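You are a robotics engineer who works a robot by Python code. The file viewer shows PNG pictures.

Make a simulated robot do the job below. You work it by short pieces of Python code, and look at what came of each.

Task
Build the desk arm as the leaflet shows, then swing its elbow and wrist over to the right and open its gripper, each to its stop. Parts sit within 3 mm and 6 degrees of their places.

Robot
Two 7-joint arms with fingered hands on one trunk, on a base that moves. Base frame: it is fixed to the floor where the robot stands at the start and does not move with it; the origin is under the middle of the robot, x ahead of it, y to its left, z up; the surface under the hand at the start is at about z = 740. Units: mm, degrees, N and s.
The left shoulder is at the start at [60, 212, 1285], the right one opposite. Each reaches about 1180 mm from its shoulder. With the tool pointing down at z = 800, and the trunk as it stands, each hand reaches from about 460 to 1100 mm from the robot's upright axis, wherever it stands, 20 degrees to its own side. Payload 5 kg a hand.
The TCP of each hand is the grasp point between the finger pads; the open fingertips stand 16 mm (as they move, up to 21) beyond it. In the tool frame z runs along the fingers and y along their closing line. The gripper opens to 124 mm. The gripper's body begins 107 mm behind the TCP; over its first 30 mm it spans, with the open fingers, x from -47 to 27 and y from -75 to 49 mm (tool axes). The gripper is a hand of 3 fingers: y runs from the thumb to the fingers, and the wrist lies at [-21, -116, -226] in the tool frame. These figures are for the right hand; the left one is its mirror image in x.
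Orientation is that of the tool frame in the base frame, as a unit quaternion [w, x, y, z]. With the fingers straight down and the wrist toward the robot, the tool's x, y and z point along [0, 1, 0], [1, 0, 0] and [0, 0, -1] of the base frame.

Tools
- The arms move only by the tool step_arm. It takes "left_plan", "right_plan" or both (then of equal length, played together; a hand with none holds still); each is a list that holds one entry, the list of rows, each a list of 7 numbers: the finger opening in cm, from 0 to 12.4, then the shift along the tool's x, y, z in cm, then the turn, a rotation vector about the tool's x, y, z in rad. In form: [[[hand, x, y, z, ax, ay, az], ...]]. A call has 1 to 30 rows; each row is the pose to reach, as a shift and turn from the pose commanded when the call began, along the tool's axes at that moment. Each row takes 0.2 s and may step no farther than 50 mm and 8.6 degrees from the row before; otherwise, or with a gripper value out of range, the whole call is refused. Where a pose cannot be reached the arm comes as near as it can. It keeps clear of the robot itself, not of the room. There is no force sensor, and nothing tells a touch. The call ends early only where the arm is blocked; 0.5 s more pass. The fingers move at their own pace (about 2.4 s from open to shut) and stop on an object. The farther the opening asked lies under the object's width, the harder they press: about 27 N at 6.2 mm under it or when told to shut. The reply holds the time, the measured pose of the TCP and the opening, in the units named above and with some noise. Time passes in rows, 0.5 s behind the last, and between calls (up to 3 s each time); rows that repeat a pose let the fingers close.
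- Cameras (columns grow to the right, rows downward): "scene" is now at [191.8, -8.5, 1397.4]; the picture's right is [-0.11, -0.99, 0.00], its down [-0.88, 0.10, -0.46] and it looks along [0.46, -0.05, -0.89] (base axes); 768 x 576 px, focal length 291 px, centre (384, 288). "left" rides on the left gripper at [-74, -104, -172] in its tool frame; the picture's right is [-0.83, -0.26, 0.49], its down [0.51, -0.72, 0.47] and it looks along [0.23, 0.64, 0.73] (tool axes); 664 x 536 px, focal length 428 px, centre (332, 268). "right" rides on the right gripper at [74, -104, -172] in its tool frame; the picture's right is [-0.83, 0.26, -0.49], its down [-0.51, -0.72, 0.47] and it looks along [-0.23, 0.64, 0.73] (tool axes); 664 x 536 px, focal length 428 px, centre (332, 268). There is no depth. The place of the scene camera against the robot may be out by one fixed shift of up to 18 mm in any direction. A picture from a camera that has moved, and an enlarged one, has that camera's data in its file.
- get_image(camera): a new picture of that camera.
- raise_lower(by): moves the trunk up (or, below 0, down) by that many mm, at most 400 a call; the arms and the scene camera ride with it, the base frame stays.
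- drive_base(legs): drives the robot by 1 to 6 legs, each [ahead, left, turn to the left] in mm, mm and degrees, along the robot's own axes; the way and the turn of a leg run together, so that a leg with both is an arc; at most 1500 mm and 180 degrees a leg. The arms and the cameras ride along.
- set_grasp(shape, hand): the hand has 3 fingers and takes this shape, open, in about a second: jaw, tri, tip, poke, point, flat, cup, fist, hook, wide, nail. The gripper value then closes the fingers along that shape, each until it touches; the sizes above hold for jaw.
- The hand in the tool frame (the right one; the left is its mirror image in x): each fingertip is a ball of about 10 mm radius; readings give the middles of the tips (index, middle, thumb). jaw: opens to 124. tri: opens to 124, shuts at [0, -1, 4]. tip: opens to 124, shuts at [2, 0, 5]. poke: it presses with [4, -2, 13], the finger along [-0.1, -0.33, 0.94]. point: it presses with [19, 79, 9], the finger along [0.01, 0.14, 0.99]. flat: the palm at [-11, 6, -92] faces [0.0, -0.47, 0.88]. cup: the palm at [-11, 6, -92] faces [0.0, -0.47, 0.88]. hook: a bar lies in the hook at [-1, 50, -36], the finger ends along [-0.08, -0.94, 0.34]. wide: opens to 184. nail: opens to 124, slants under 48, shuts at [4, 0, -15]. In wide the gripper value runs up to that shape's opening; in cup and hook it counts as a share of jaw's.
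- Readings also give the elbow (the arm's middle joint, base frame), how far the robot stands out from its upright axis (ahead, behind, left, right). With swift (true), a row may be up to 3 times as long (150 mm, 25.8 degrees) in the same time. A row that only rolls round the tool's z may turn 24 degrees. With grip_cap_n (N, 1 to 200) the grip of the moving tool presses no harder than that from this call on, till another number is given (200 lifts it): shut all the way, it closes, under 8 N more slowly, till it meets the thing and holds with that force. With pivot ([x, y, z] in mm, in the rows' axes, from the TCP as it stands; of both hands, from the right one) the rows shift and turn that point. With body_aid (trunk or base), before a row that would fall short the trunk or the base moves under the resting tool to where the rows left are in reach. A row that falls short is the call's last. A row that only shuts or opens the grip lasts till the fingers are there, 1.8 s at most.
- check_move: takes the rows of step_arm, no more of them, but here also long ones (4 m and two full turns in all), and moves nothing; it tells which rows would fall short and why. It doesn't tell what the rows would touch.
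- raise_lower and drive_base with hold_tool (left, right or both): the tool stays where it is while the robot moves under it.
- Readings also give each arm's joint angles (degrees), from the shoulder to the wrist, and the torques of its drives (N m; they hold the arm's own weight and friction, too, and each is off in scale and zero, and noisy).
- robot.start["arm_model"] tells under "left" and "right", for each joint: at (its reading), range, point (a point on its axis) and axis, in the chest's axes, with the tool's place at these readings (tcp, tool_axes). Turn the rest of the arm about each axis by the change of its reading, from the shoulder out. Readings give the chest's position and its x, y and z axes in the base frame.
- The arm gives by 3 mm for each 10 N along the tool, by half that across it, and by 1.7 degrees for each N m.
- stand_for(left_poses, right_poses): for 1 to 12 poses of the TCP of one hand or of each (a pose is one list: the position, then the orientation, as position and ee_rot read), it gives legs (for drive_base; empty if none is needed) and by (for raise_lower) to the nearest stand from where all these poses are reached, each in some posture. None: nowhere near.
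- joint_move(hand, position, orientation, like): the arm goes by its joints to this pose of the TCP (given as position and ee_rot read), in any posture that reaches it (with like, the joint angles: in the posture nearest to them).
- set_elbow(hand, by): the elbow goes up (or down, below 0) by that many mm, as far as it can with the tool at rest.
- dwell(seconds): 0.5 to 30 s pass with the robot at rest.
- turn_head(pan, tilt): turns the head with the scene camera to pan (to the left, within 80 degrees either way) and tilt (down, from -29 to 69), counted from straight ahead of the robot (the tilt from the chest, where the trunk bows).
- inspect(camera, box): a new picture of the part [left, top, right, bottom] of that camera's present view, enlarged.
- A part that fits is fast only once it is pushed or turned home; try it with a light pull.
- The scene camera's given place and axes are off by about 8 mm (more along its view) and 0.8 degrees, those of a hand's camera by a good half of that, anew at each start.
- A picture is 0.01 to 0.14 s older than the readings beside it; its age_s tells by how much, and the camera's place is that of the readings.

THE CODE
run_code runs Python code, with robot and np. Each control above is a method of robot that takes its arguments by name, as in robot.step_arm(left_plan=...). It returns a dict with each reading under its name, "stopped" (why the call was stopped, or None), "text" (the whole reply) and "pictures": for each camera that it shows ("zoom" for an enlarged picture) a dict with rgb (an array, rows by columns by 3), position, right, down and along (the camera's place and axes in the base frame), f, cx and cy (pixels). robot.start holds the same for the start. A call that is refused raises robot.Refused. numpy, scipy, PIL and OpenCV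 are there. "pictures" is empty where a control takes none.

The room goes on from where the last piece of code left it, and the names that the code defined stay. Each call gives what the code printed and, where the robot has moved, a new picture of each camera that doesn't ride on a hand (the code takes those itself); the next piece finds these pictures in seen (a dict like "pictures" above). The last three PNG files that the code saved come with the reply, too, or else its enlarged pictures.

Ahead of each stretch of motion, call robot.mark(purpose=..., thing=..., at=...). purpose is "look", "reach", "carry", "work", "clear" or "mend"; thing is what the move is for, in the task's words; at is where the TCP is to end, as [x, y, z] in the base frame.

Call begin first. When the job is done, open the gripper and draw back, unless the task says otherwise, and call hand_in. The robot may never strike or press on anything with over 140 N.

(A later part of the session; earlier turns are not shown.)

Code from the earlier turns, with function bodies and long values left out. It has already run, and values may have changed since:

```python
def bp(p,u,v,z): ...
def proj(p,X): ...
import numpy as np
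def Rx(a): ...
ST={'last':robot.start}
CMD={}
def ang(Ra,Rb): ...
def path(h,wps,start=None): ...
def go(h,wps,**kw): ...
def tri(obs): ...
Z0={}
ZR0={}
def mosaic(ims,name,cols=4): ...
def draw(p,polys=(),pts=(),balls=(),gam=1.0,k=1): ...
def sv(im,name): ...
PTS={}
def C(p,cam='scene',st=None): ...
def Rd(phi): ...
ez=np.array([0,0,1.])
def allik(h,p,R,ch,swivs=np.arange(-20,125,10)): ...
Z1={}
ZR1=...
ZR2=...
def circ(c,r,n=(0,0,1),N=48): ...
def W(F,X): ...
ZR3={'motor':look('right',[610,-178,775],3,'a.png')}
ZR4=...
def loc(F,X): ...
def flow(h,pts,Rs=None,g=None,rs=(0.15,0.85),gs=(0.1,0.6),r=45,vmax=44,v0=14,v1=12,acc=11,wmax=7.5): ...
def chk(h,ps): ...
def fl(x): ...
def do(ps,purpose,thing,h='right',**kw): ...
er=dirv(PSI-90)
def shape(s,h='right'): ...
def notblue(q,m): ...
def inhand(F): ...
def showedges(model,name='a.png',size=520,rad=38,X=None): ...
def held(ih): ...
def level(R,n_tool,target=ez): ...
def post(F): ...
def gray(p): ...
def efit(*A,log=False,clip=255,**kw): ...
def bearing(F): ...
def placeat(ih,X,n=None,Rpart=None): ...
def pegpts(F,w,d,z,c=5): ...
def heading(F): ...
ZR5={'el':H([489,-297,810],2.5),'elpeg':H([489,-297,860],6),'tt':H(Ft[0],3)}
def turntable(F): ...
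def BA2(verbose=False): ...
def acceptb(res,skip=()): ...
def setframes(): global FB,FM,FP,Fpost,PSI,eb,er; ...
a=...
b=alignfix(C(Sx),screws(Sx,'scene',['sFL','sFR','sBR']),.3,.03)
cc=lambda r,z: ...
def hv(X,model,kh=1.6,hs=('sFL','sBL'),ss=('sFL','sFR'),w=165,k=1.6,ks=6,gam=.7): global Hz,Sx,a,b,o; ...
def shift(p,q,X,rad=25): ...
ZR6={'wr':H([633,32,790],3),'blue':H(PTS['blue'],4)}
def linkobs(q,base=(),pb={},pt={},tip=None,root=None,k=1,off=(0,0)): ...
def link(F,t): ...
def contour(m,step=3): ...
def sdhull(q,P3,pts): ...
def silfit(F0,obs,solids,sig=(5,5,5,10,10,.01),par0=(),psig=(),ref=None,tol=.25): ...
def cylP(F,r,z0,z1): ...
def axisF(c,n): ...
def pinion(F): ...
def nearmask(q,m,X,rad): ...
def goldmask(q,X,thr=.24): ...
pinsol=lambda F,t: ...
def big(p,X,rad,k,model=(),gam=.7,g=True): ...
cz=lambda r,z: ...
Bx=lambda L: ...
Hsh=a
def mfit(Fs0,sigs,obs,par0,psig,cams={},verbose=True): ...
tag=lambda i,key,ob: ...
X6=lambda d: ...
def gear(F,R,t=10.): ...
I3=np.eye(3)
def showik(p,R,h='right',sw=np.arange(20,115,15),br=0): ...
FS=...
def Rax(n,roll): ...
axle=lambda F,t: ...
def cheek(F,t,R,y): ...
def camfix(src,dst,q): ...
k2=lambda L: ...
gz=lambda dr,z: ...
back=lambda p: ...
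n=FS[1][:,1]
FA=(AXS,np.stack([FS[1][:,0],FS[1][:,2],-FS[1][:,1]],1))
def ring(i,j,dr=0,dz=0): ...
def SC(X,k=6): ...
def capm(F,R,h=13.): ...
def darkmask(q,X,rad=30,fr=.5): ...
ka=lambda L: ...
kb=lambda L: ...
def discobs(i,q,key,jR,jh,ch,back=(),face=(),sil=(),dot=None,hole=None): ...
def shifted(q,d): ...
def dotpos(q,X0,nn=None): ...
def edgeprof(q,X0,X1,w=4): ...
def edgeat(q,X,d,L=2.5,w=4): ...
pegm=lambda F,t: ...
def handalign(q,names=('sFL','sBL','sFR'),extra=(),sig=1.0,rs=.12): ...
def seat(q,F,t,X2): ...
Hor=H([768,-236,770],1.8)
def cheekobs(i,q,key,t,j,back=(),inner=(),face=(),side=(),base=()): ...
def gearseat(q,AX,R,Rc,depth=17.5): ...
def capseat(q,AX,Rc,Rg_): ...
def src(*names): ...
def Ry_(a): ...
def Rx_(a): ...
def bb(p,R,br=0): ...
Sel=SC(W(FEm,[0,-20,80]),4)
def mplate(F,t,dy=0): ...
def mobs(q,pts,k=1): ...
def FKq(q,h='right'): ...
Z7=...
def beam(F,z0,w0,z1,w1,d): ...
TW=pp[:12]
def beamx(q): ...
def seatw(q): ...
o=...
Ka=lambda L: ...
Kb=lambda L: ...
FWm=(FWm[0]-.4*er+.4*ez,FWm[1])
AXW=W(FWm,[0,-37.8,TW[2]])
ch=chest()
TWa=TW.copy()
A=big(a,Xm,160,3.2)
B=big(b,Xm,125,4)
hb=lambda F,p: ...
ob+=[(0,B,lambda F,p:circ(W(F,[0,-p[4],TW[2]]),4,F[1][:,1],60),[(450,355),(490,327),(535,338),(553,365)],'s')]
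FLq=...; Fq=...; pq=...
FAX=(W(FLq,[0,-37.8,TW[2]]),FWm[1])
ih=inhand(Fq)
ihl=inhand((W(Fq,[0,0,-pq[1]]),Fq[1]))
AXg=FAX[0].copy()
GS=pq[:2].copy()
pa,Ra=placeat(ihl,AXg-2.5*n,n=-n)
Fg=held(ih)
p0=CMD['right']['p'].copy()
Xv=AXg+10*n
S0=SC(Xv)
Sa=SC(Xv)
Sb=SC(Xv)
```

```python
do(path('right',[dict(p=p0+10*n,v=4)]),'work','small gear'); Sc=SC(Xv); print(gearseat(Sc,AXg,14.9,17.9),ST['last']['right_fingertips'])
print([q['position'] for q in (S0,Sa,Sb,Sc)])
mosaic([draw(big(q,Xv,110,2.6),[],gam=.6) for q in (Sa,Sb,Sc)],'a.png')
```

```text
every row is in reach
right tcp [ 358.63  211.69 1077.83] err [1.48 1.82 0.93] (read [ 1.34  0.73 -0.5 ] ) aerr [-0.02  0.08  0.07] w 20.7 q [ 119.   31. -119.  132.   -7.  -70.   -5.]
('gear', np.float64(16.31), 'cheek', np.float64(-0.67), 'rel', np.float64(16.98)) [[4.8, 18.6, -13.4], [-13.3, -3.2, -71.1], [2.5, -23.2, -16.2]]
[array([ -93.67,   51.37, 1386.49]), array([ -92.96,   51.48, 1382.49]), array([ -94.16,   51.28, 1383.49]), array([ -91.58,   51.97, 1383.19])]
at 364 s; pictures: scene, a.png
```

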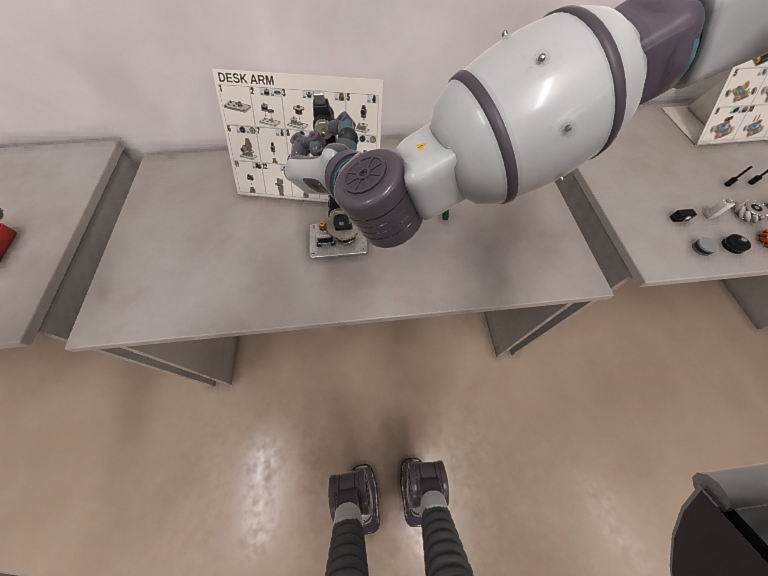

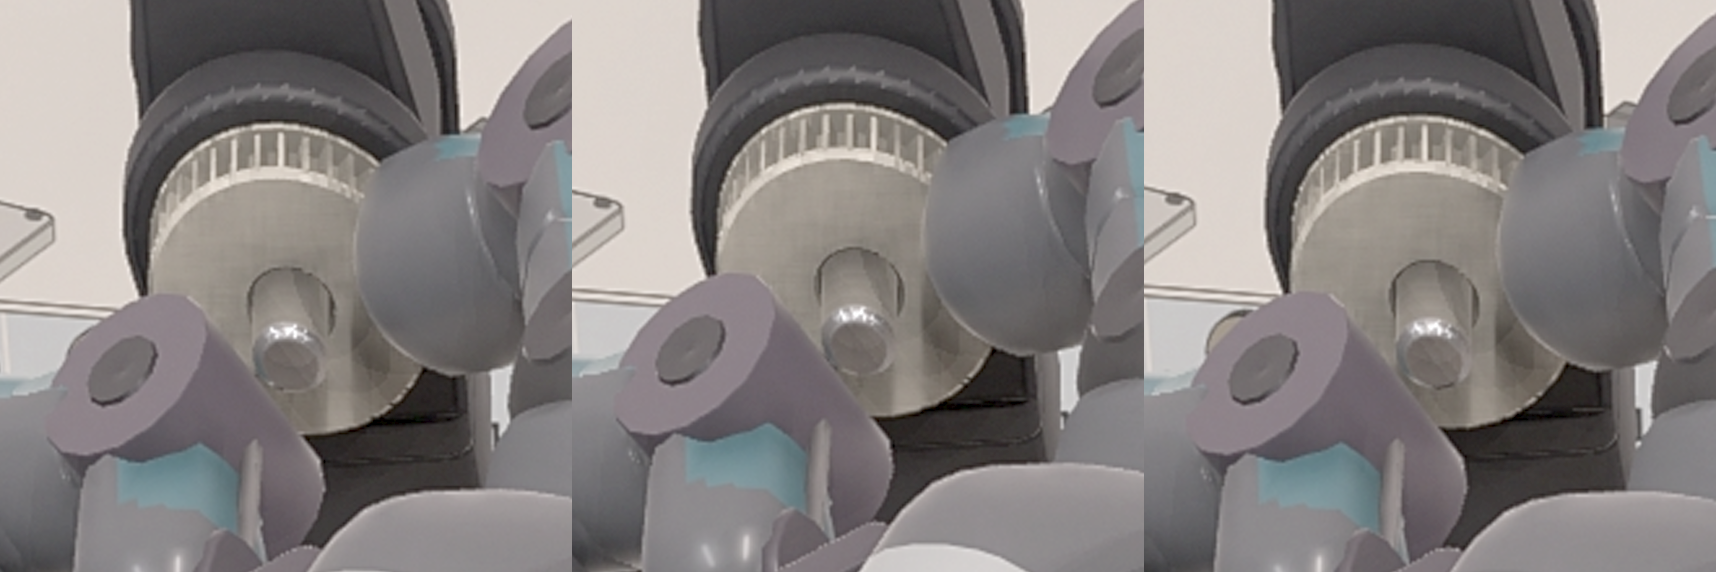

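```python
print('foot corner',bp(Sel,897/1.5,411/1.5,743))
c=CMD['right']; pn=p0+11.8*n
robot.mark(purpose='clear',thing='small gear',at=fl(pn-40*n))
go('right',[dict(p=pn,g=38,n=2)],grip_cap_n=200,quiet=True)
Xc=np.r_[PTS['capS'][:2],752.5]; Rg=Rd(45); ph=np.r_[Xc[:2],768.]-3.3*Rg[:,0]
ps=flow('right',[pn-42*n,pn-42*n+75*er,[470,0,1010],[670,55,850],ph+[0,0,35],ph],Rs=[Rg],g=32,gs=(.3,.6),rs=(.06,.8),r=35,v0=9,v1=8)
for p,R,g in ps[::2]:
    s=allik('right',p,R,ch,[100]); print(np.round(p),'wrist',np.round(p+R@[-21,-116,-226]),'cam',np.round(p+R@[74,-104,-172]),'index',np.round(loc((AXW,FWm[1]),p+R@[4,35,-10])),'knuckle',np.round(p+R@[20,65,-70]),[np.round(o[1][3]) for o in s][:1])
chk('right',ps)
```

```text
foot corner [696.97 144.14 743.  ]
[ 345.  207. 1077.] wrist [ 132.   80. 1136.] cam [ 196.   56. 1049.] index [-31.  -4. -19.] knuckle [ 272.  245. 1025.] [np.float64(134.0)]
[ 325.  168. 1077.] wrist [ 110.   51. 1147.] cam [ 165.   28. 1055.] index [  1. -32. -16.] knuckle [ 250.  213. 1033.] [np.float64(139.0)]
[ 349.  115. 1069.] wrist [ 135.   16. 1167.] cam [ 170.   -1. 1064.] index [ 55. -18. -18.] knuckle [ 275.  173. 1045.] [np.float64(140.0)]
[ 390.   75. 1049.] wrist [ 184.   -8. 1175.] cam [ 197.  -17. 1066.] index [101.  16. -32.] knuckle [ 321.  145. 1046.] [np.float64(136.0)]
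[ 431.   37. 1029.] wrist [ 240.  -36. 1182.] cam [ 233.  -33. 1072.] index [147.  52. -47.] knuckle [ 373.  114. 1045.] [np.float64(131.0)]
[ 475.    6. 1004.] wrist [ 305.  -62. 1182.] cam [ 280.  -44. 1076.] index [187.  94. -67.] knuckle [ 432.   87. 1039.] [np.float64(123.0)]
[522.  14. 968.] wrist [ 377.  -54. 1166.] cam [ 337.  -21. 1070.] index [192. 146. -99.] knuckle [ 497.   95. 1018.] [np.float64(112.0)]
[568.  27. 932.] wrist [ 451.  -48. 1146.] cam [ 400.    2. 1062.] index [ 193.  199. -134.] knuckle [564. 103. 993.] [np.float64(99.0)]
[614.  40. 895.] wrist [ 526.  -46. 1118.] cam [ 469.   19. 1051.] index [ 196.  252. -169.] knuckle [631. 107. 963.] [np.float64(84.0)]
[663.  56. 854.] wrist [ 596.  -41. 1080.] cam [ 537.   35. 1026.] index [ 194.  307. -211.] knuckle [695. 116. 924.] [np.float64(67.0)]
[694.  98. 802.] wrist [ 627.    1. 1028.] cam [568.  76. 974.] index [ 160.  347. -262.] knuckle [726. 158. 872.] [np.float64(52.0)]
[696. 101. 768.] wrist [629.   4. 994.] cam [570.  80. 940.] index [ 157.  349. -297.] knuckle [728. 161. 838.] [np.float64(47.0)]
every row is in reach
at 365 s; pictures: scene
```

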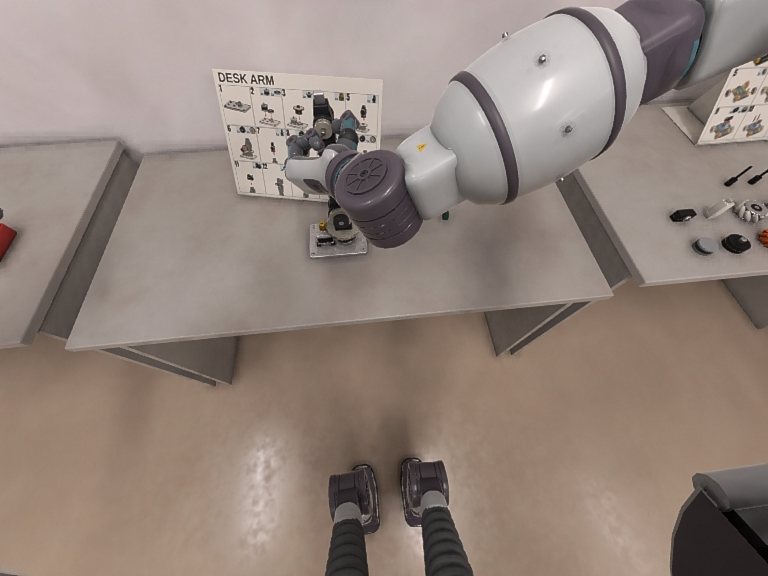

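```python
ps=flow('right',[pn-42*n,pn-42*n+75*er,[470,-8,1010],[675,35,850],ph+[0,0,35],ph],Rs=[Rg],g=32,gs=(.3,.6),rs=(.06,.8),r=35,v0=9,v1=8)
do(ps,'reach','small cap')
Fc=(Xc,I3); hv(Xc,capm(Fc,11,12.2),kh=2.5,hs=(),ss=(),w=110,gam=.5); print(ST['last']['right_fingertips'])
Sgear=SC(AXg+10*n); print(gearseat(Sgear,AXg,14.9,17.9))
```

```text
every row is in reach
right tcp [694.21 102.36 769.39] err [-1.85  1.49  1.39] (read [-2.46 -0.17  1.6 ] ) aerr [-0.08  0.13 -0.1 ] w 32.0 q [  97.   23. -100.   47.   96.  -32.  -10.]
[[3.4, 25.8, -14.3], [-13.3, -3.9, -56.3], [3.1, -26.0, -17.2]]
('gear', np.float64(17.27), 'cheek', np.float64(0.03), 'rel', np.float64(17.24))
at 370 s; pictures: scene, a.png, b.png
```

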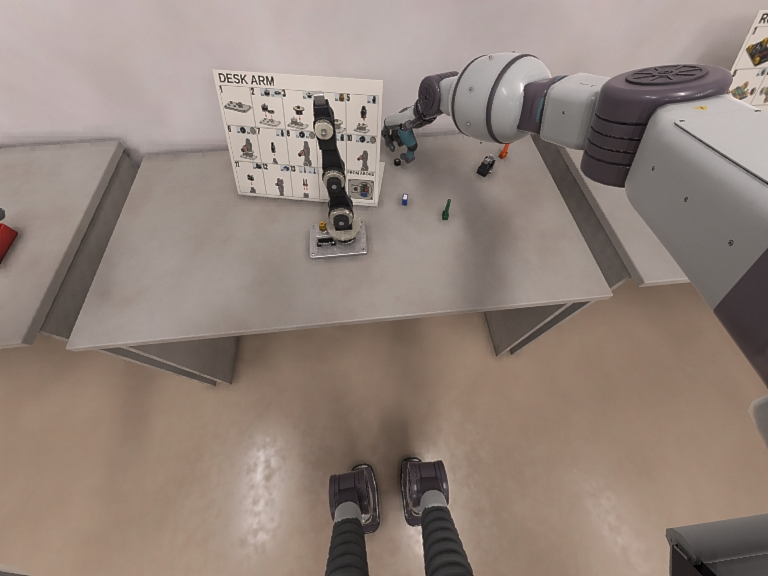

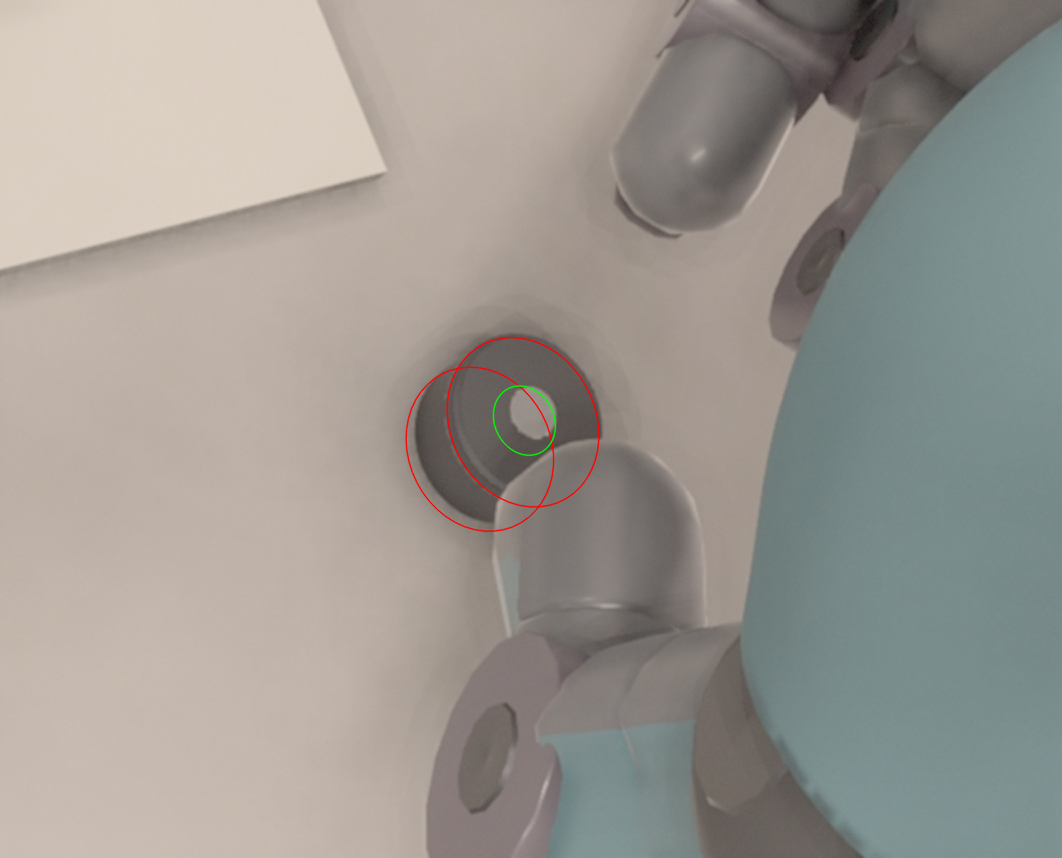

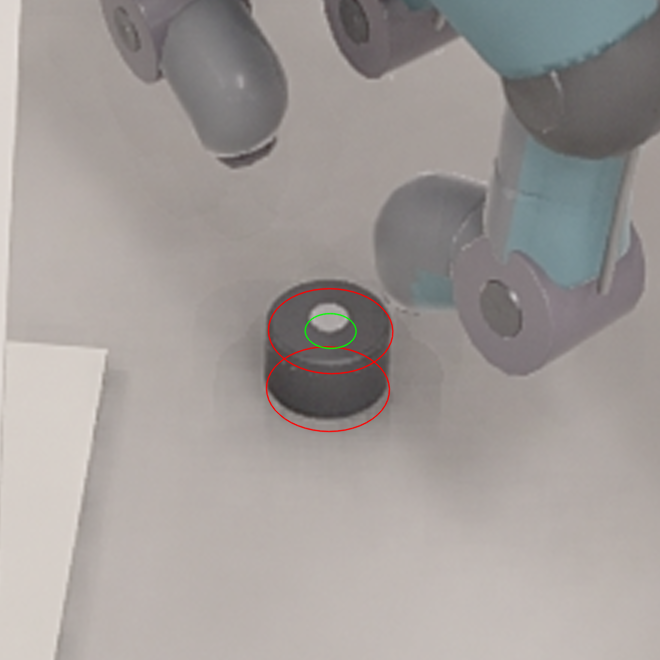

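```python
Xa=bp(a,533/1.6,412/1.6,754.2); print(Xa,PTS['capS'],tri([(a,533/1.6,412/1.6),(b,(328+o[0])/3,(317+o[1])/3)]))
Xc=np.r_[(2*Xa[:2]+PTS['capS'][:2])/3,753.3]; Rt=Rg@Rx(-0.7); pg=np.r_[Xc[:2],736.2]-3.4*Rg[:,0]+.5*Rg[:,1]
do(path('right',[dict(p=pg+[0,0,10],R=Rt,v=8),dict(p=pg,v=5)]),'reach','small cap'); print(ST['last']['right_fingertips'])
Fc=(Xc,I3); hv(Xc,capm(Fc,11,12.2),kh=2.5,hs=(),ss=(),w=110,gam=.5)
```

```text
[694.27 103.62 754.2 ] [693.73 103.21 755.04] (array([693.35, 103.62, 755.62]), [0.1, 0.1])
every row is in reach
right tcp [697.53 102.17 736.16] err [ 0.69  0.74 -0.04] (read [-0.14 -0.03 -0.5 ] ) aerr [ 0.07 -0.02 -0.06] w 32.1 q [ 94.  20. -97.  42.  98. -31. -15.]
[[4.2, 26.5, -14.9], [-13.3, -3.9, -56.3], [3.1, -26.0, -17.2]]
at 372 s; pictures: scene, a.png, b.png
```

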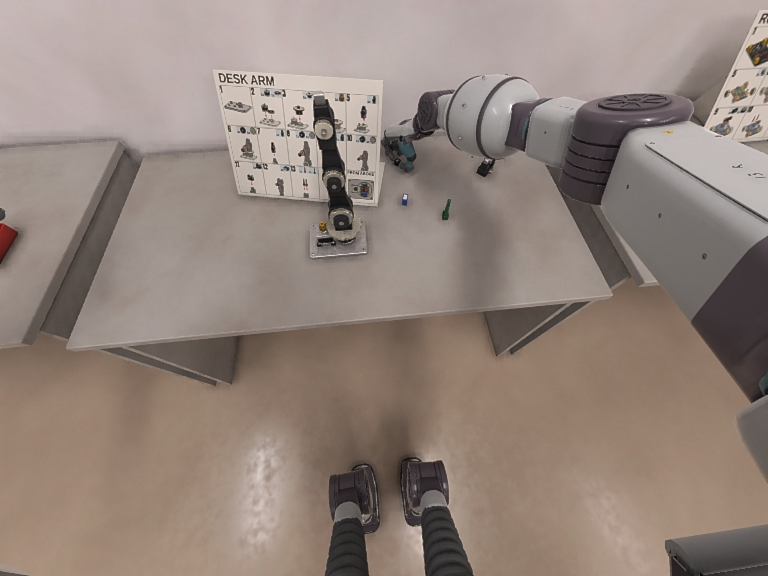

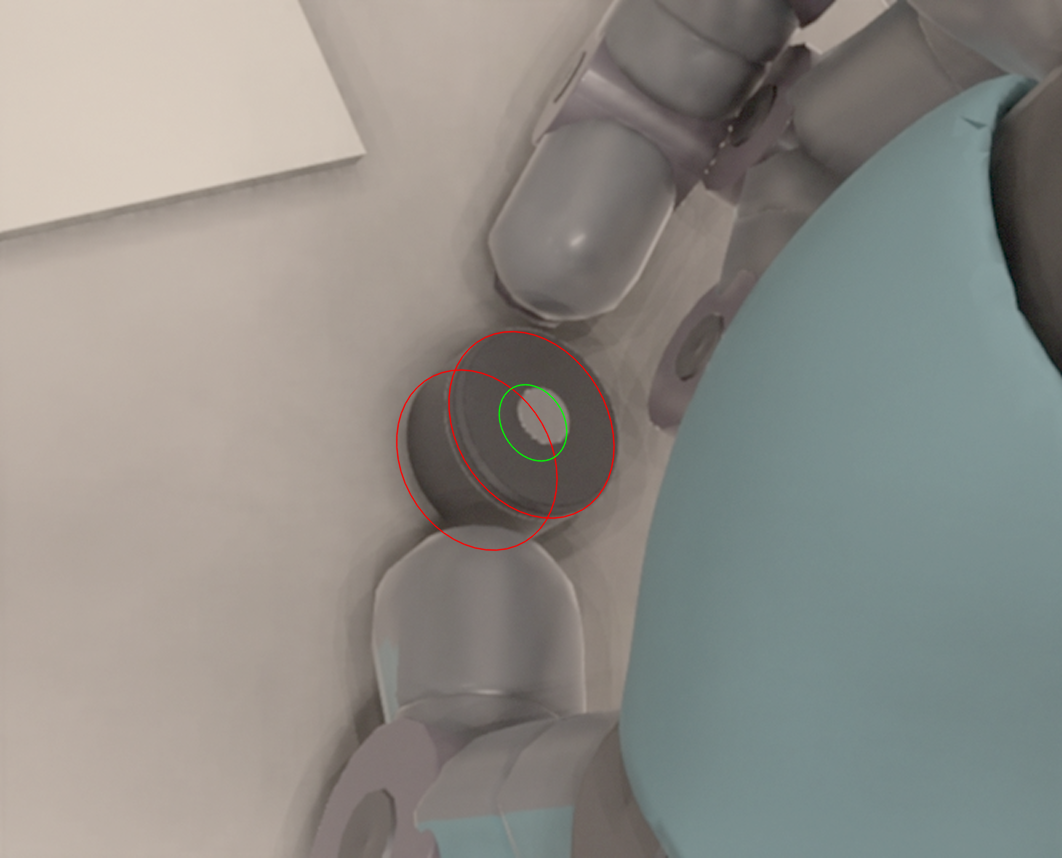

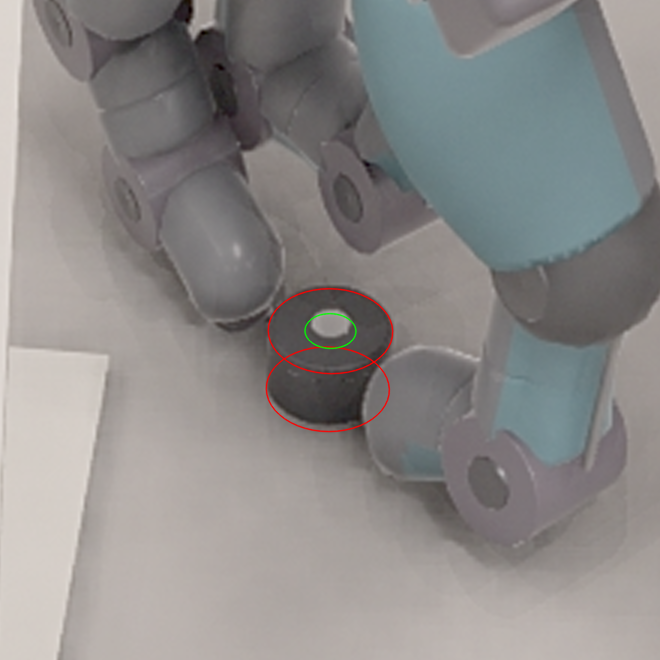

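```python
pg=pg-.5*Rg[:,0]-[0,0,.3]
go('right',[dict(p=pg,g=10,n=1),dict(n=3)],grip_cap_n=10); print(ST['last']['right_fingertips'])
do(path('right',[dict(p=pg+[0,0,24],v=8)]),'carry','small cap'); print(ST['last']['right_fingertips'])
Fc=(Xc+[0,0,24],I3); hv(Fc[0],capm(Fc,11,12.2),kh=2.5,hs=(),ss=(),w=110,gam=.5)
```

```text
right tcp [697.51 101.94 735.83] err [ 0.31  0.86 -0.07] (read [-0.5   0.02 -0.5 ] ) aerr [ 0.04 -0.01 -0.08] w 17.1 q [ 94.  20. -97.  42.  97. -31. -15.]
[[5.0, 17.8, -14.6], [-12.8, -4.1, -69.6], [2.8, -19.5, -17.1]]
every row is in reach
right tcp [697.74 102.15 759.37] err [ 0.54  1.07 -0.53] (read [ 1.6  -0.78 -1.  ] ) aerr [-0.05  0.04 -0.04] w 16.4 q [ 96.  22. -99.  45.  98. -31. -12.]
[[4.4, 18.1, -14.2], [-12.3, -3.0, -70.5], [2.8, -19.5, -17.1]]
at 374 s; pictures: scene, a.png, b.png
```

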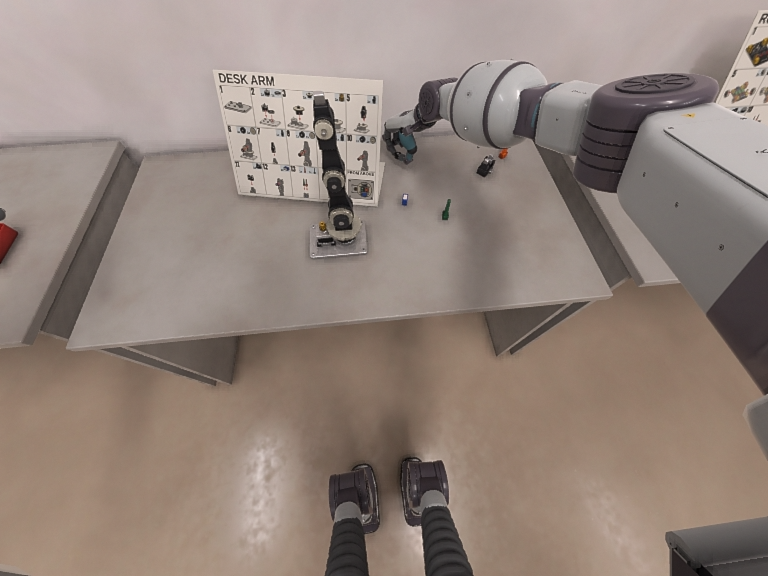

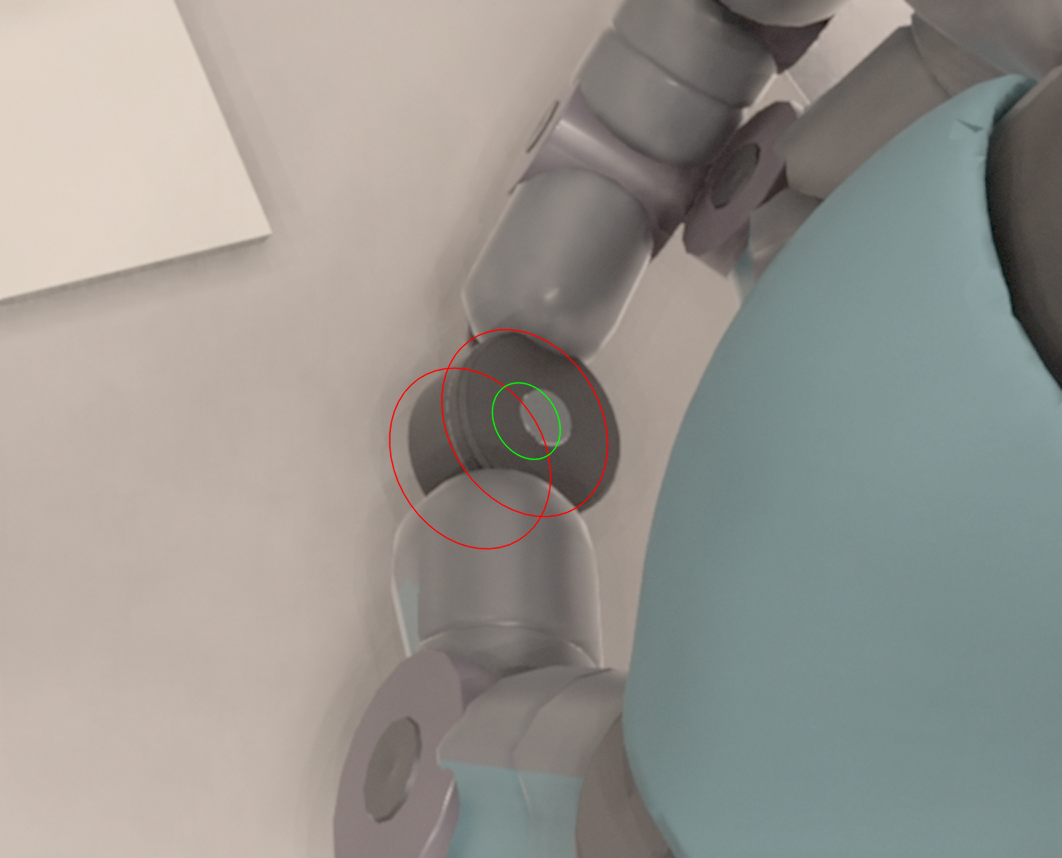

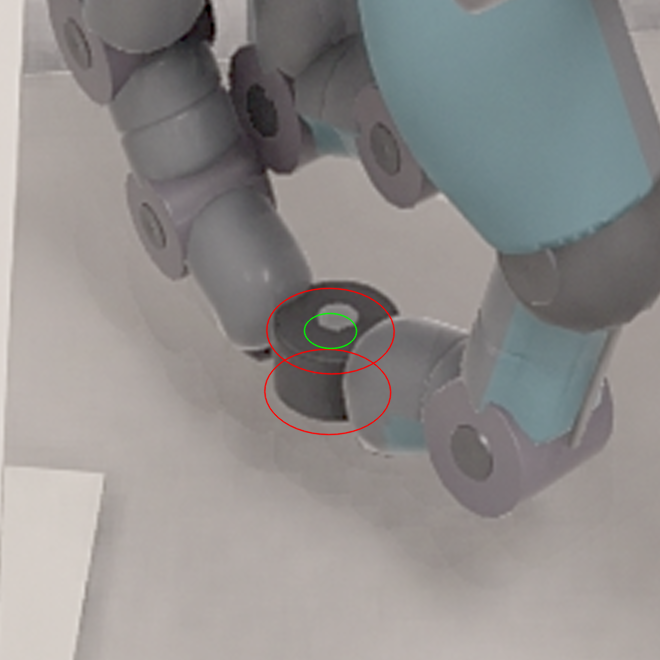

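```python
c=CMD['right']; Fc=(Fc[0]-1.4*c['R'][:,0]-.3*c['R'][:,1]+[0,0,.3],I3); ih=inhand(Fc); print(ih[0])
R1=Rax(n,62); p1=AXg-(6+12.2)*n-R1@ih[0]
ps=flow('right',[np.r_[c['p'][:2],805],[672,35,855],[470,-12,1025],p1-26*n+65*er,p1-21*n,p1],Rs=[R1],rs=(.2,.97),r=42,v0=10,v1=7,vmax=38,acc=7,wmax=7)
for p,R,g in ps[::2]:
    s=allik('right',p,R,ch,[100]); print(np.round(p),'index',np.round(loc((AXW,FWm[1]),p+R@[4,25,-3])),'knuckle',np.round(p+R@[20,65,-70]),[np.round(o[1][3]) for o in s][:1])
do(ps,'carry','small cap'); print(ST['last']['right_fingertips'])
Fc=held(ih); FG=(AXg+8.2*n,FA[1])
hv(Fc[0]+12*n,capm(Fc,11,12.2)+gear(FG,*GS)[:1],kh=2.4,hs=(),ss=(),w=150,gam=.55)
Xm=AXg-2*n; A=big(a,Xm,125,4); B=big(b,Xm,100,5)
sv(draw(A,[],gam=.5),'a.png'); sv(draw(B,[],gam=.55),'b.png')
```

```text
[  2.5   -0.58 -17.7 ]
[697. 101. 773.] index [ 163.  342. -298.] knuckle [728. 161. 844.] [np.float64(48.0)]
[692.  86. 816.] index [ 176.  333. -255.] knuckle [723. 146. 887.] [np.float64(55.0)]
[663.  38. 860.] index [ 217.  295. -211.] knuckle [694.  98. 931.] [np.float64(68.0)]
[619.  23. 900.] index [ 219.  245. -172.] knuckle [630.  92. 968.] [np.float64(85.0)]
[573.  12. 939.] index [ 217.  194. -133.] knuckle [562.  88. 999.] [np.float64(100.0)]
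[526.   1. 978.] index [216. 143. -96.] knuckle [ 496.   80. 1027.] [np.float64(112.0)]
[ 479.   -5. 1016.] index [210.  92. -60.] knuckle [ 431.   73. 1050.] [np.float64(123.0)]
[ 433.   27. 1039.] index [168.  52. -40.] knuckle [ 371.  100. 1056.] [np.float64(131.0)]
[ 393.   71. 1054.] index [117.  19. -28.] knuckle [ 319.  135. 1052.] [np.float64(136.0)]
[ 352.  115. 1069.] index [ 67. -13. -16.] knuckle [ 273.  168. 1048.] [np.float64(139.0)]
[ 327.  168. 1077.] index [ 11. -27. -12.] knuckle [ 246.  207. 1037.] [np.float64(139.0)]
[ 332.  204. 1077.] index [-22. -14. -13.] knuckle [ 253.  236. 1029.] [np.float64(136.0)]
every row is in reach
right tcp [ 342.96  205.5  1076.25] err [ 0.69 -1.18 -0.66] (read [-0.67 -1.28 -0.51] ) aerr [ 0.2  -0.03  0.09] w 16.9 q [ 119.   34. -118.  134.   -5.  -65.   -7.]
[[4.7, 18.6, -15.0], [-13.0, -3.9, -67.7], [2.5, -19.4, -15.2]]
at 380 s; pictures: scene, a.png, b.png
```

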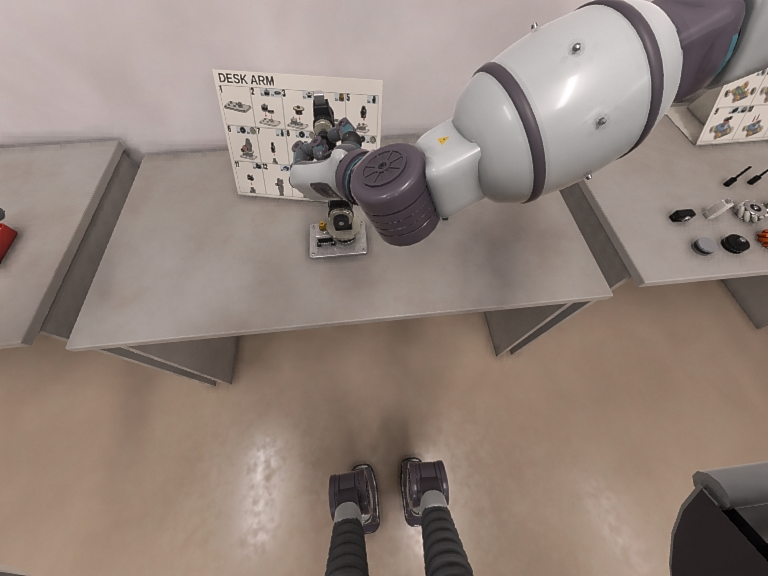

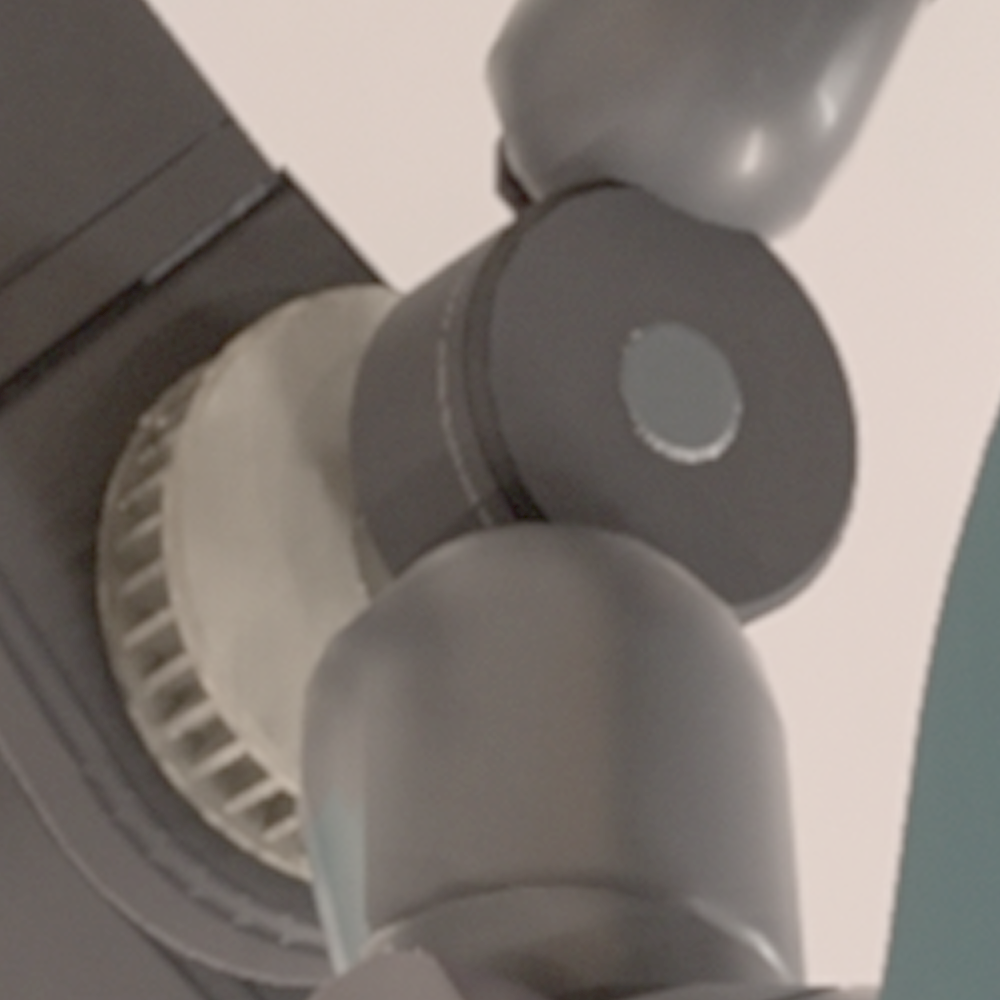

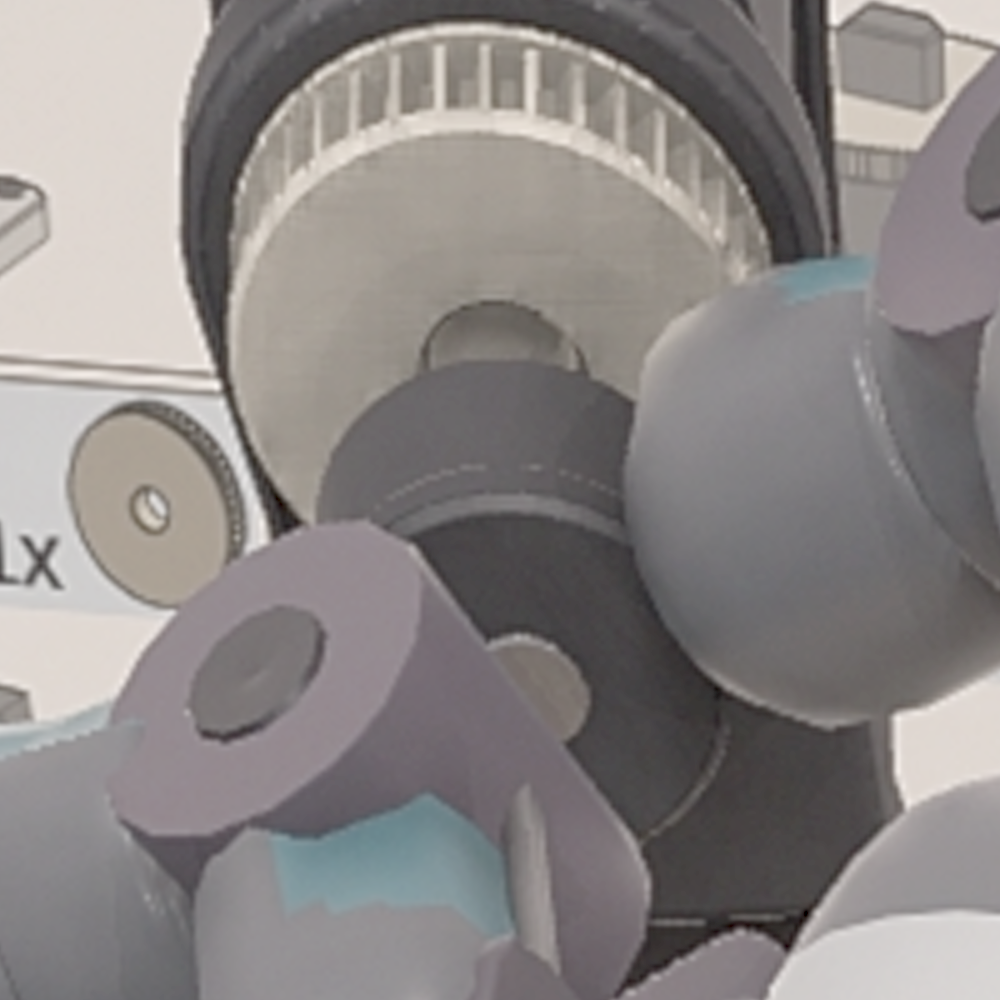

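```python
ob=discobs(0,A,'h',0,1,.5,back=[(150,410),(112,490),(97,570),(108,650),(150,740),(220,825),(300,877)],face=[(190,410),(168,490),(172,580),(200,660),(245,735),(295,785)],sil=[(220,345),(280,305),(340,286),(385,285)])
ob+=discobs(0,B,'s',0,1,.5,back=[(240,190),(290,105),(370,48),(480,22),(590,45),(690,115),(765,230)],face=[(240,290),(290,205),(370,150),(470,131),(570,148),(660,205),(720,265)],sil=[(228,360),(240,430),(280,500)])
ob+=discobs(1,A,'h',2,3,1.,back=[(385,320),(358,370),(349,440),(358,505),(385,565)],face=[(520,250),(495,320),(492,390),(510,455),(545,515)],sil=[(560,195),(610,181),(790,272),(838,355),(857,450),(843,530),(795,592)],dot=(681,391))
ob+=discobs(1,B,'s',2,3,1.,back=[(320,495),(350,425),(420,378),(500,360),(580,374),(630,400)],face=[(420,540),(470,517),(520,511),(570,520),(625,545)],sil=[(727,720),(705,780),(655,835)],dot=(530,690))
(FGq,Fq),pq=mfit([FG,Fc],[(.3,.4,1,.3,.3,.01),(4,4,4,10,10,.01)],ob,[14.9,9.1,11,12.15],[.3,.2,.5,.2],cams=dict(h=1.2,s=.05))
FAX=(FGq[0]-8.2*n,FS[1]); print('gear',loc((AXg,FS[1]),FGq[0]))
print('front',loc(FAX,Fq[0]),'lead face',loc(FAX,W(Fq,[0,0,-pq[3]])),'axis',FS[1].T@-Fq[1][:,2]*57.3); print(inhand(Fq)[0],inhand(Fq)[1][:,2]*57.3)
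```

```text
pose 0 [ 351.04  206.84 1075.05] head -164.98 axis [-55.85 -12.81  -0.23] sd [0.13 0.32 0.51 0.34 0.29 0.01]
pose 1 [ 326.08  200.16 1074.69] head 107.76 axis [-55.6  -13.8    1.17] sd [0.13 0.36 0.51 0.85 0.83 0.01]
par [15.19  8.84 11.17 12.26] sd [0.11 0.25 0.08 0.19]
cams {'h': array([ 0.32, -1.48, -0.33]), 's': array([-0.,  0., -0.])}
res [-0.19 -0.42 -0.25 -0.28 -0.45 -0.27  0.06  0.11  0.22  0.28  0.2   0.3   0.31  0.25 -0.01 -0.02 -0.07 -0.18 -0.26 -0.12  0.33  0.39  0.17  0.29  0.17  0.04
  0.02 -0.06 -0.11 -0.56 -0.37  0.04  0.18  0.03 -0.08  0.04  0.02  0.07 -0.04 -0.02 -0.15 -0.04 -0.04 -0.08  0.06  0.09 -0.08 -0.07 -0.02  0.01 -0.13 -0.05
  0.07  0.08  0.27 -0.03  0.05  0.04 -0.   -0.34 -0.06  0.09  0.05  0.03 -0.01 -0.    0.2  -0.12  0.25]
gear [0.11 8.09 0.06]
front [  0.94 -17.62  -0.33] lead face [ 0.72 -5.37 -0.59] axis [-1.05 57.28 -1.24]
[  3.23  -1.39 -17.24] [ -0.6   -1.51 -57.28]
at 380 s; pictures: none, as the robot has not moved
```

```python
ih=inhand(Fq); ihl=inhand((W(Fq,[0,0,-pq[3]]),Fq[1])); AXc=FAX[0].copy()
pa,Ra=placeat(ihl,AXc-2*n-.1*ez,n=-n); print(pa,ang(Ra,CMD['right']['R']))
do(path('right',[dict(p=pa,R=Ra,n=2),dict(p=pa+6.2*n,v=2.1)]),'carry','small cap')
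Fc=held(ih)
hv(Fc[0]+12*n,capm(Fc,11.1,12.2)+gear(FGq,*GS)[:1],kh=2.4,hs=(),ss=(),w=120,gam=.55); print(ST['last']['right_fingertips'])
```

```text
[ 345.41  208.04 1077.52] 1.625932368529642
every row is in reach
right tcp [ 351.13  210.28 1078.58] err [-0.32  0.86  1.05] (read [-0.85 -0.32  0.17] ) aerr [ 0.06 -0.14  0.18] w 17.2 q [ 119.   33. -118.  133.   -6.  -66.   -7.]
[[4.7, 18.6, -15.0], [-12.7, -3.2, -68.3], [2.5, -19.4, -15.2]]
at 381 s; pictures: scene, a.png, b.png
```

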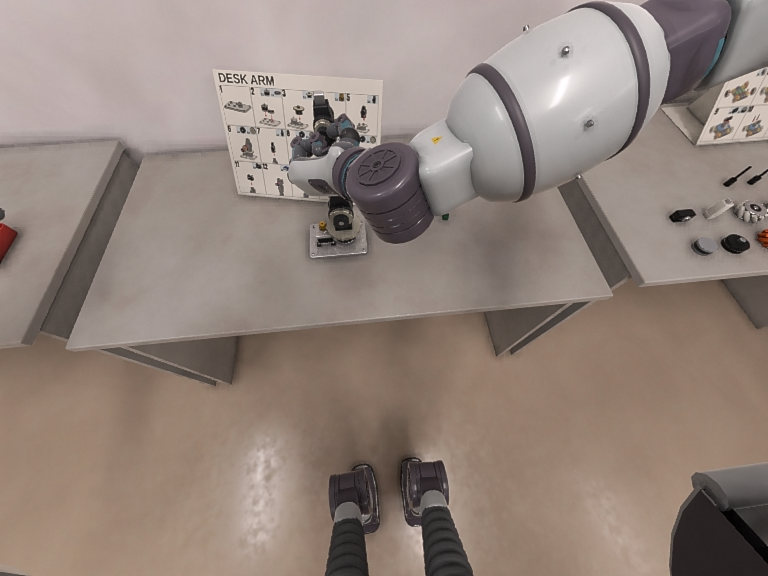

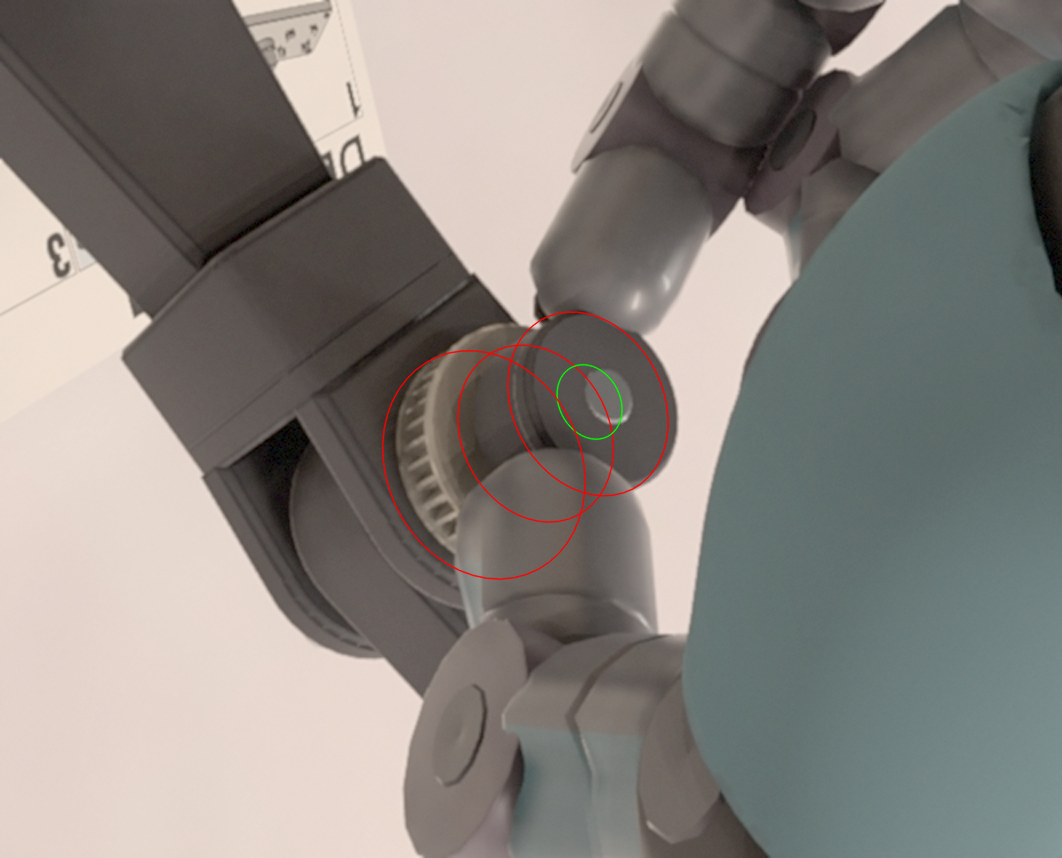

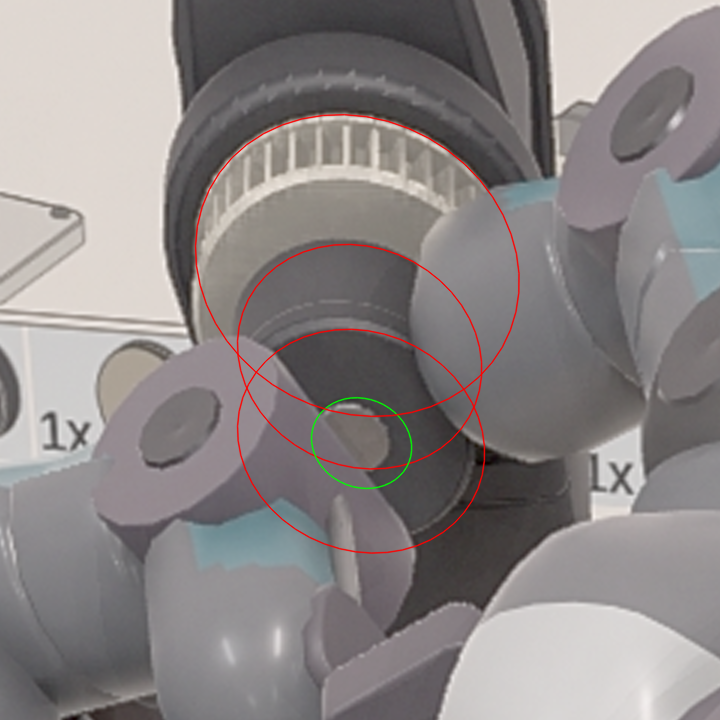

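```python
p0=CMD['right']['p'].copy()+.3*er; Xv=AXc+3*n
S0=SC(Xv); print(capseat(S0,AXc,11.05,14.9))
do(path('right',[dict(p=p0+6*n,v=3)]),'work','small cap'); Sa=SC(Xv); print(capseat(Sa,AXc,11.05,14.9))
do(path('right',[dict(p=p0+10.5*n,v=2.3)]),'work','small cap'); Sb=SC(Xv); print(capseat(Sb,AXc,11.05,14.9),ST['last']['right_fingertips'])
do(path('right',[dict(p=p0-.5*n,v=4)]),'work','small cap'); Sc=SC(Xv); print(capseat(Sc,AXc,11.05,14.9),ST['last']['right_fingertips'])
mosaic([draw(big(q,Xv,100,2.7),[],gam=.6) for q in (Sa,Sb,Sc)],'a.png')
```

```text
('cap', np.float64(4.83), 'gear', np.float64(17.1), 'rel', np.float64(-1.77))
every row is in reach
right tcp [ 356.19  210.67 1077.87] err [-1.17  0.21  0.33] (read [-2.46 -0.66 -0.23] ) aerr [ 0.12 -0.14  0.23] w 17.6 q [ 119.   33. -118.  133.   -6.  -65.   -7.]
('cap', np.float64(8.0), 'gear', np.float64(17.84), 'rel', np.float64(0.66))
every row is in reach
right tcp [ 357.58  211.35 1078.31] err [-4.18 -0.12  0.77] (read [-4.95 -3.07  0.06] ) aerr [-0.03  0.11  0.19] w 17.9 q [ 119.   33. -117.  132.   -5.  -64.   -7.]
('cap', np.float64(8.67), 'gear', np.float64(18.41), 'rel', np.float64(0.76)) [[6.2, 16.9, -15.0], [-12.8, -3.2, -71.0], [3.4, -20.6, -17.1]]
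every row is in reach
right tcp [ 353.28  210.6  1077.53] err [2.25 1.59 0.  ] (read [ 2.07 -0.21 -0.23] ) aerr [ 0.12 -0.01  0.03] w 16.5 q [ 119.   33. -118.  133.   -6.  -66.   -7.]
('cap', np.float64(6.48), 'gear', np.float64(16.41), 'rel', np.float64(0.57)) [[5.5, 18.2, -15.2], [-12.8, -3.2, -71.0], [2.5, -19.8, -15.5]]
at 384 s; pictures: scene, a.png
```

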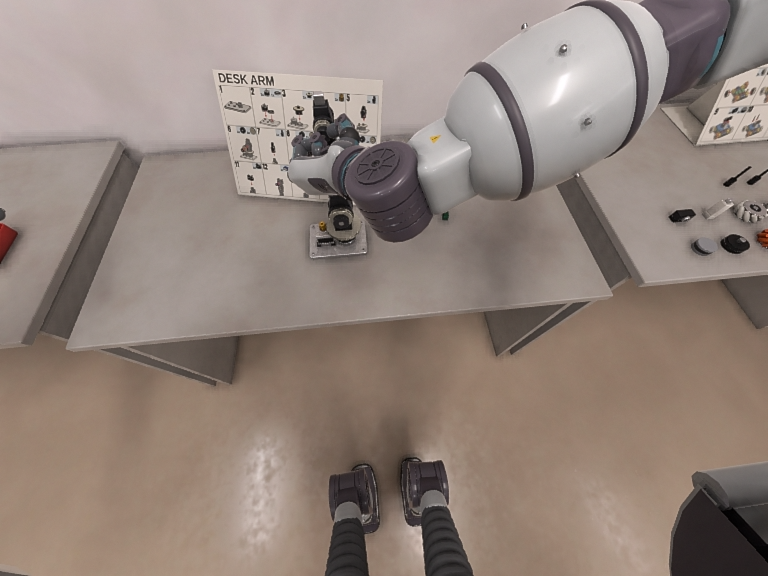

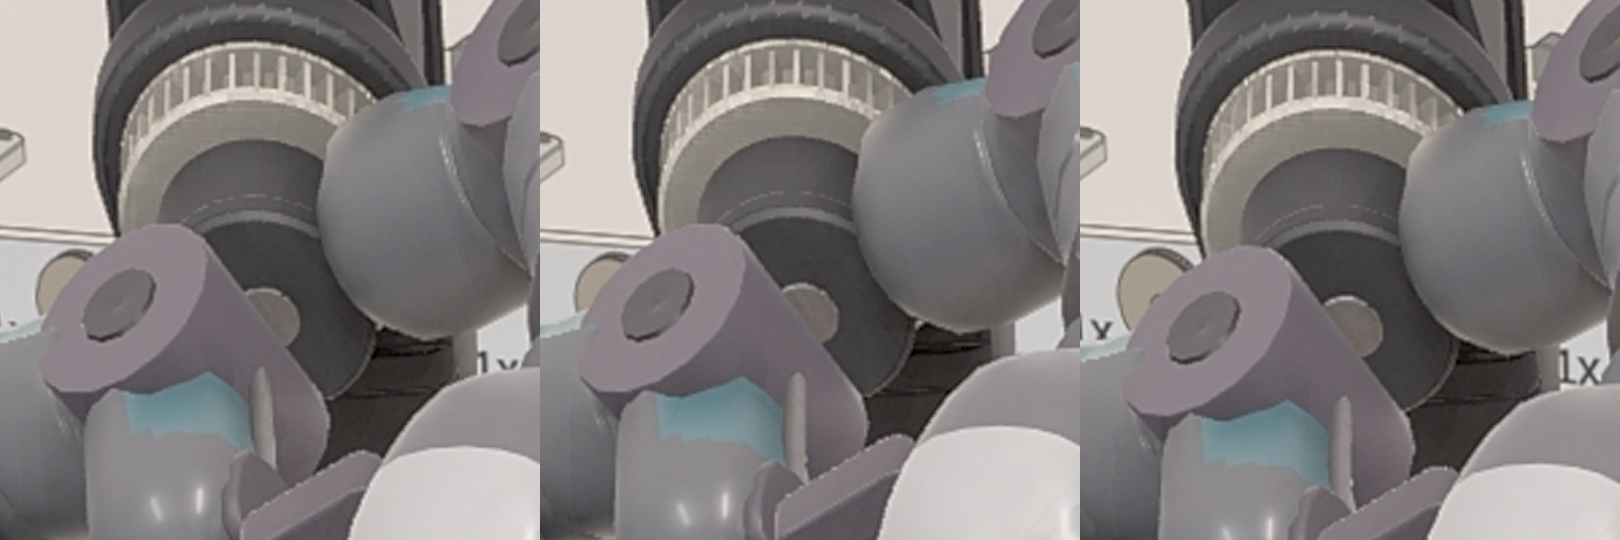

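```python
XB=np.array([688,-175,770.])
cands={'Z7':Z7['grip'],'Hsh':Hsh,'Hor':Hor}
for nm,D in (('Z0',Z0),('Z1',Z1),('ZR0',ZR0),('ZR1',ZR1),('ZR2',ZR2),('ZR3',ZR3),('ZR4',ZR4),('ZR5',ZR5),('ZR6',ZR6)): print(nm,list(D.keys()) if isinstance(D,dict) else type(D))
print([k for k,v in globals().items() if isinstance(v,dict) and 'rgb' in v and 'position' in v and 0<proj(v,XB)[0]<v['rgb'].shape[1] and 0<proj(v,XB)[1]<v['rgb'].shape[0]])
g2=C(ZR2['grip'],'right'); print(g2['position'],g2['f'],Hsh['position'],Hsh['f'])
G0=big(Z7['grip'],XB,80,6); G1=big(g2,XB,55*g2['f']/np.linalg.norm(XB-g2['position']),960/(110*g2['f']/np.linalg.norm(XB-g2['position']))); G2=big(Hsh,XB,55*Hsh['f']/np.linalg.norm(XB-Hsh['position']),960/(110*Hsh['f']/np.linalg.norm(XB-Hsh['position'])))
sv(draw(G0,gam=.6),'a.png'); sv(draw(G1,gam=.6),'b.png'); sv(draw(G2,gam=.6),'c.png')
```

```text
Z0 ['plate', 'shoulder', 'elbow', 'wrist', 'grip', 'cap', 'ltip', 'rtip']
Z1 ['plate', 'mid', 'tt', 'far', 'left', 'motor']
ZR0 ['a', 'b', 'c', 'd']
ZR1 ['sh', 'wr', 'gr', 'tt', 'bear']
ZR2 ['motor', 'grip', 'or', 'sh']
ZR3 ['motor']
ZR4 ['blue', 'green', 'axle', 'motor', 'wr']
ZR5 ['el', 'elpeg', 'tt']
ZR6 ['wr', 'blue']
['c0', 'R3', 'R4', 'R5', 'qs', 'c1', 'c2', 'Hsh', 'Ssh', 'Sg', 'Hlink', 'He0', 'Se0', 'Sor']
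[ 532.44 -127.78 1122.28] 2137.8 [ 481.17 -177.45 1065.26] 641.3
at 384 s; pictures: a.png, b.png, c.png
```

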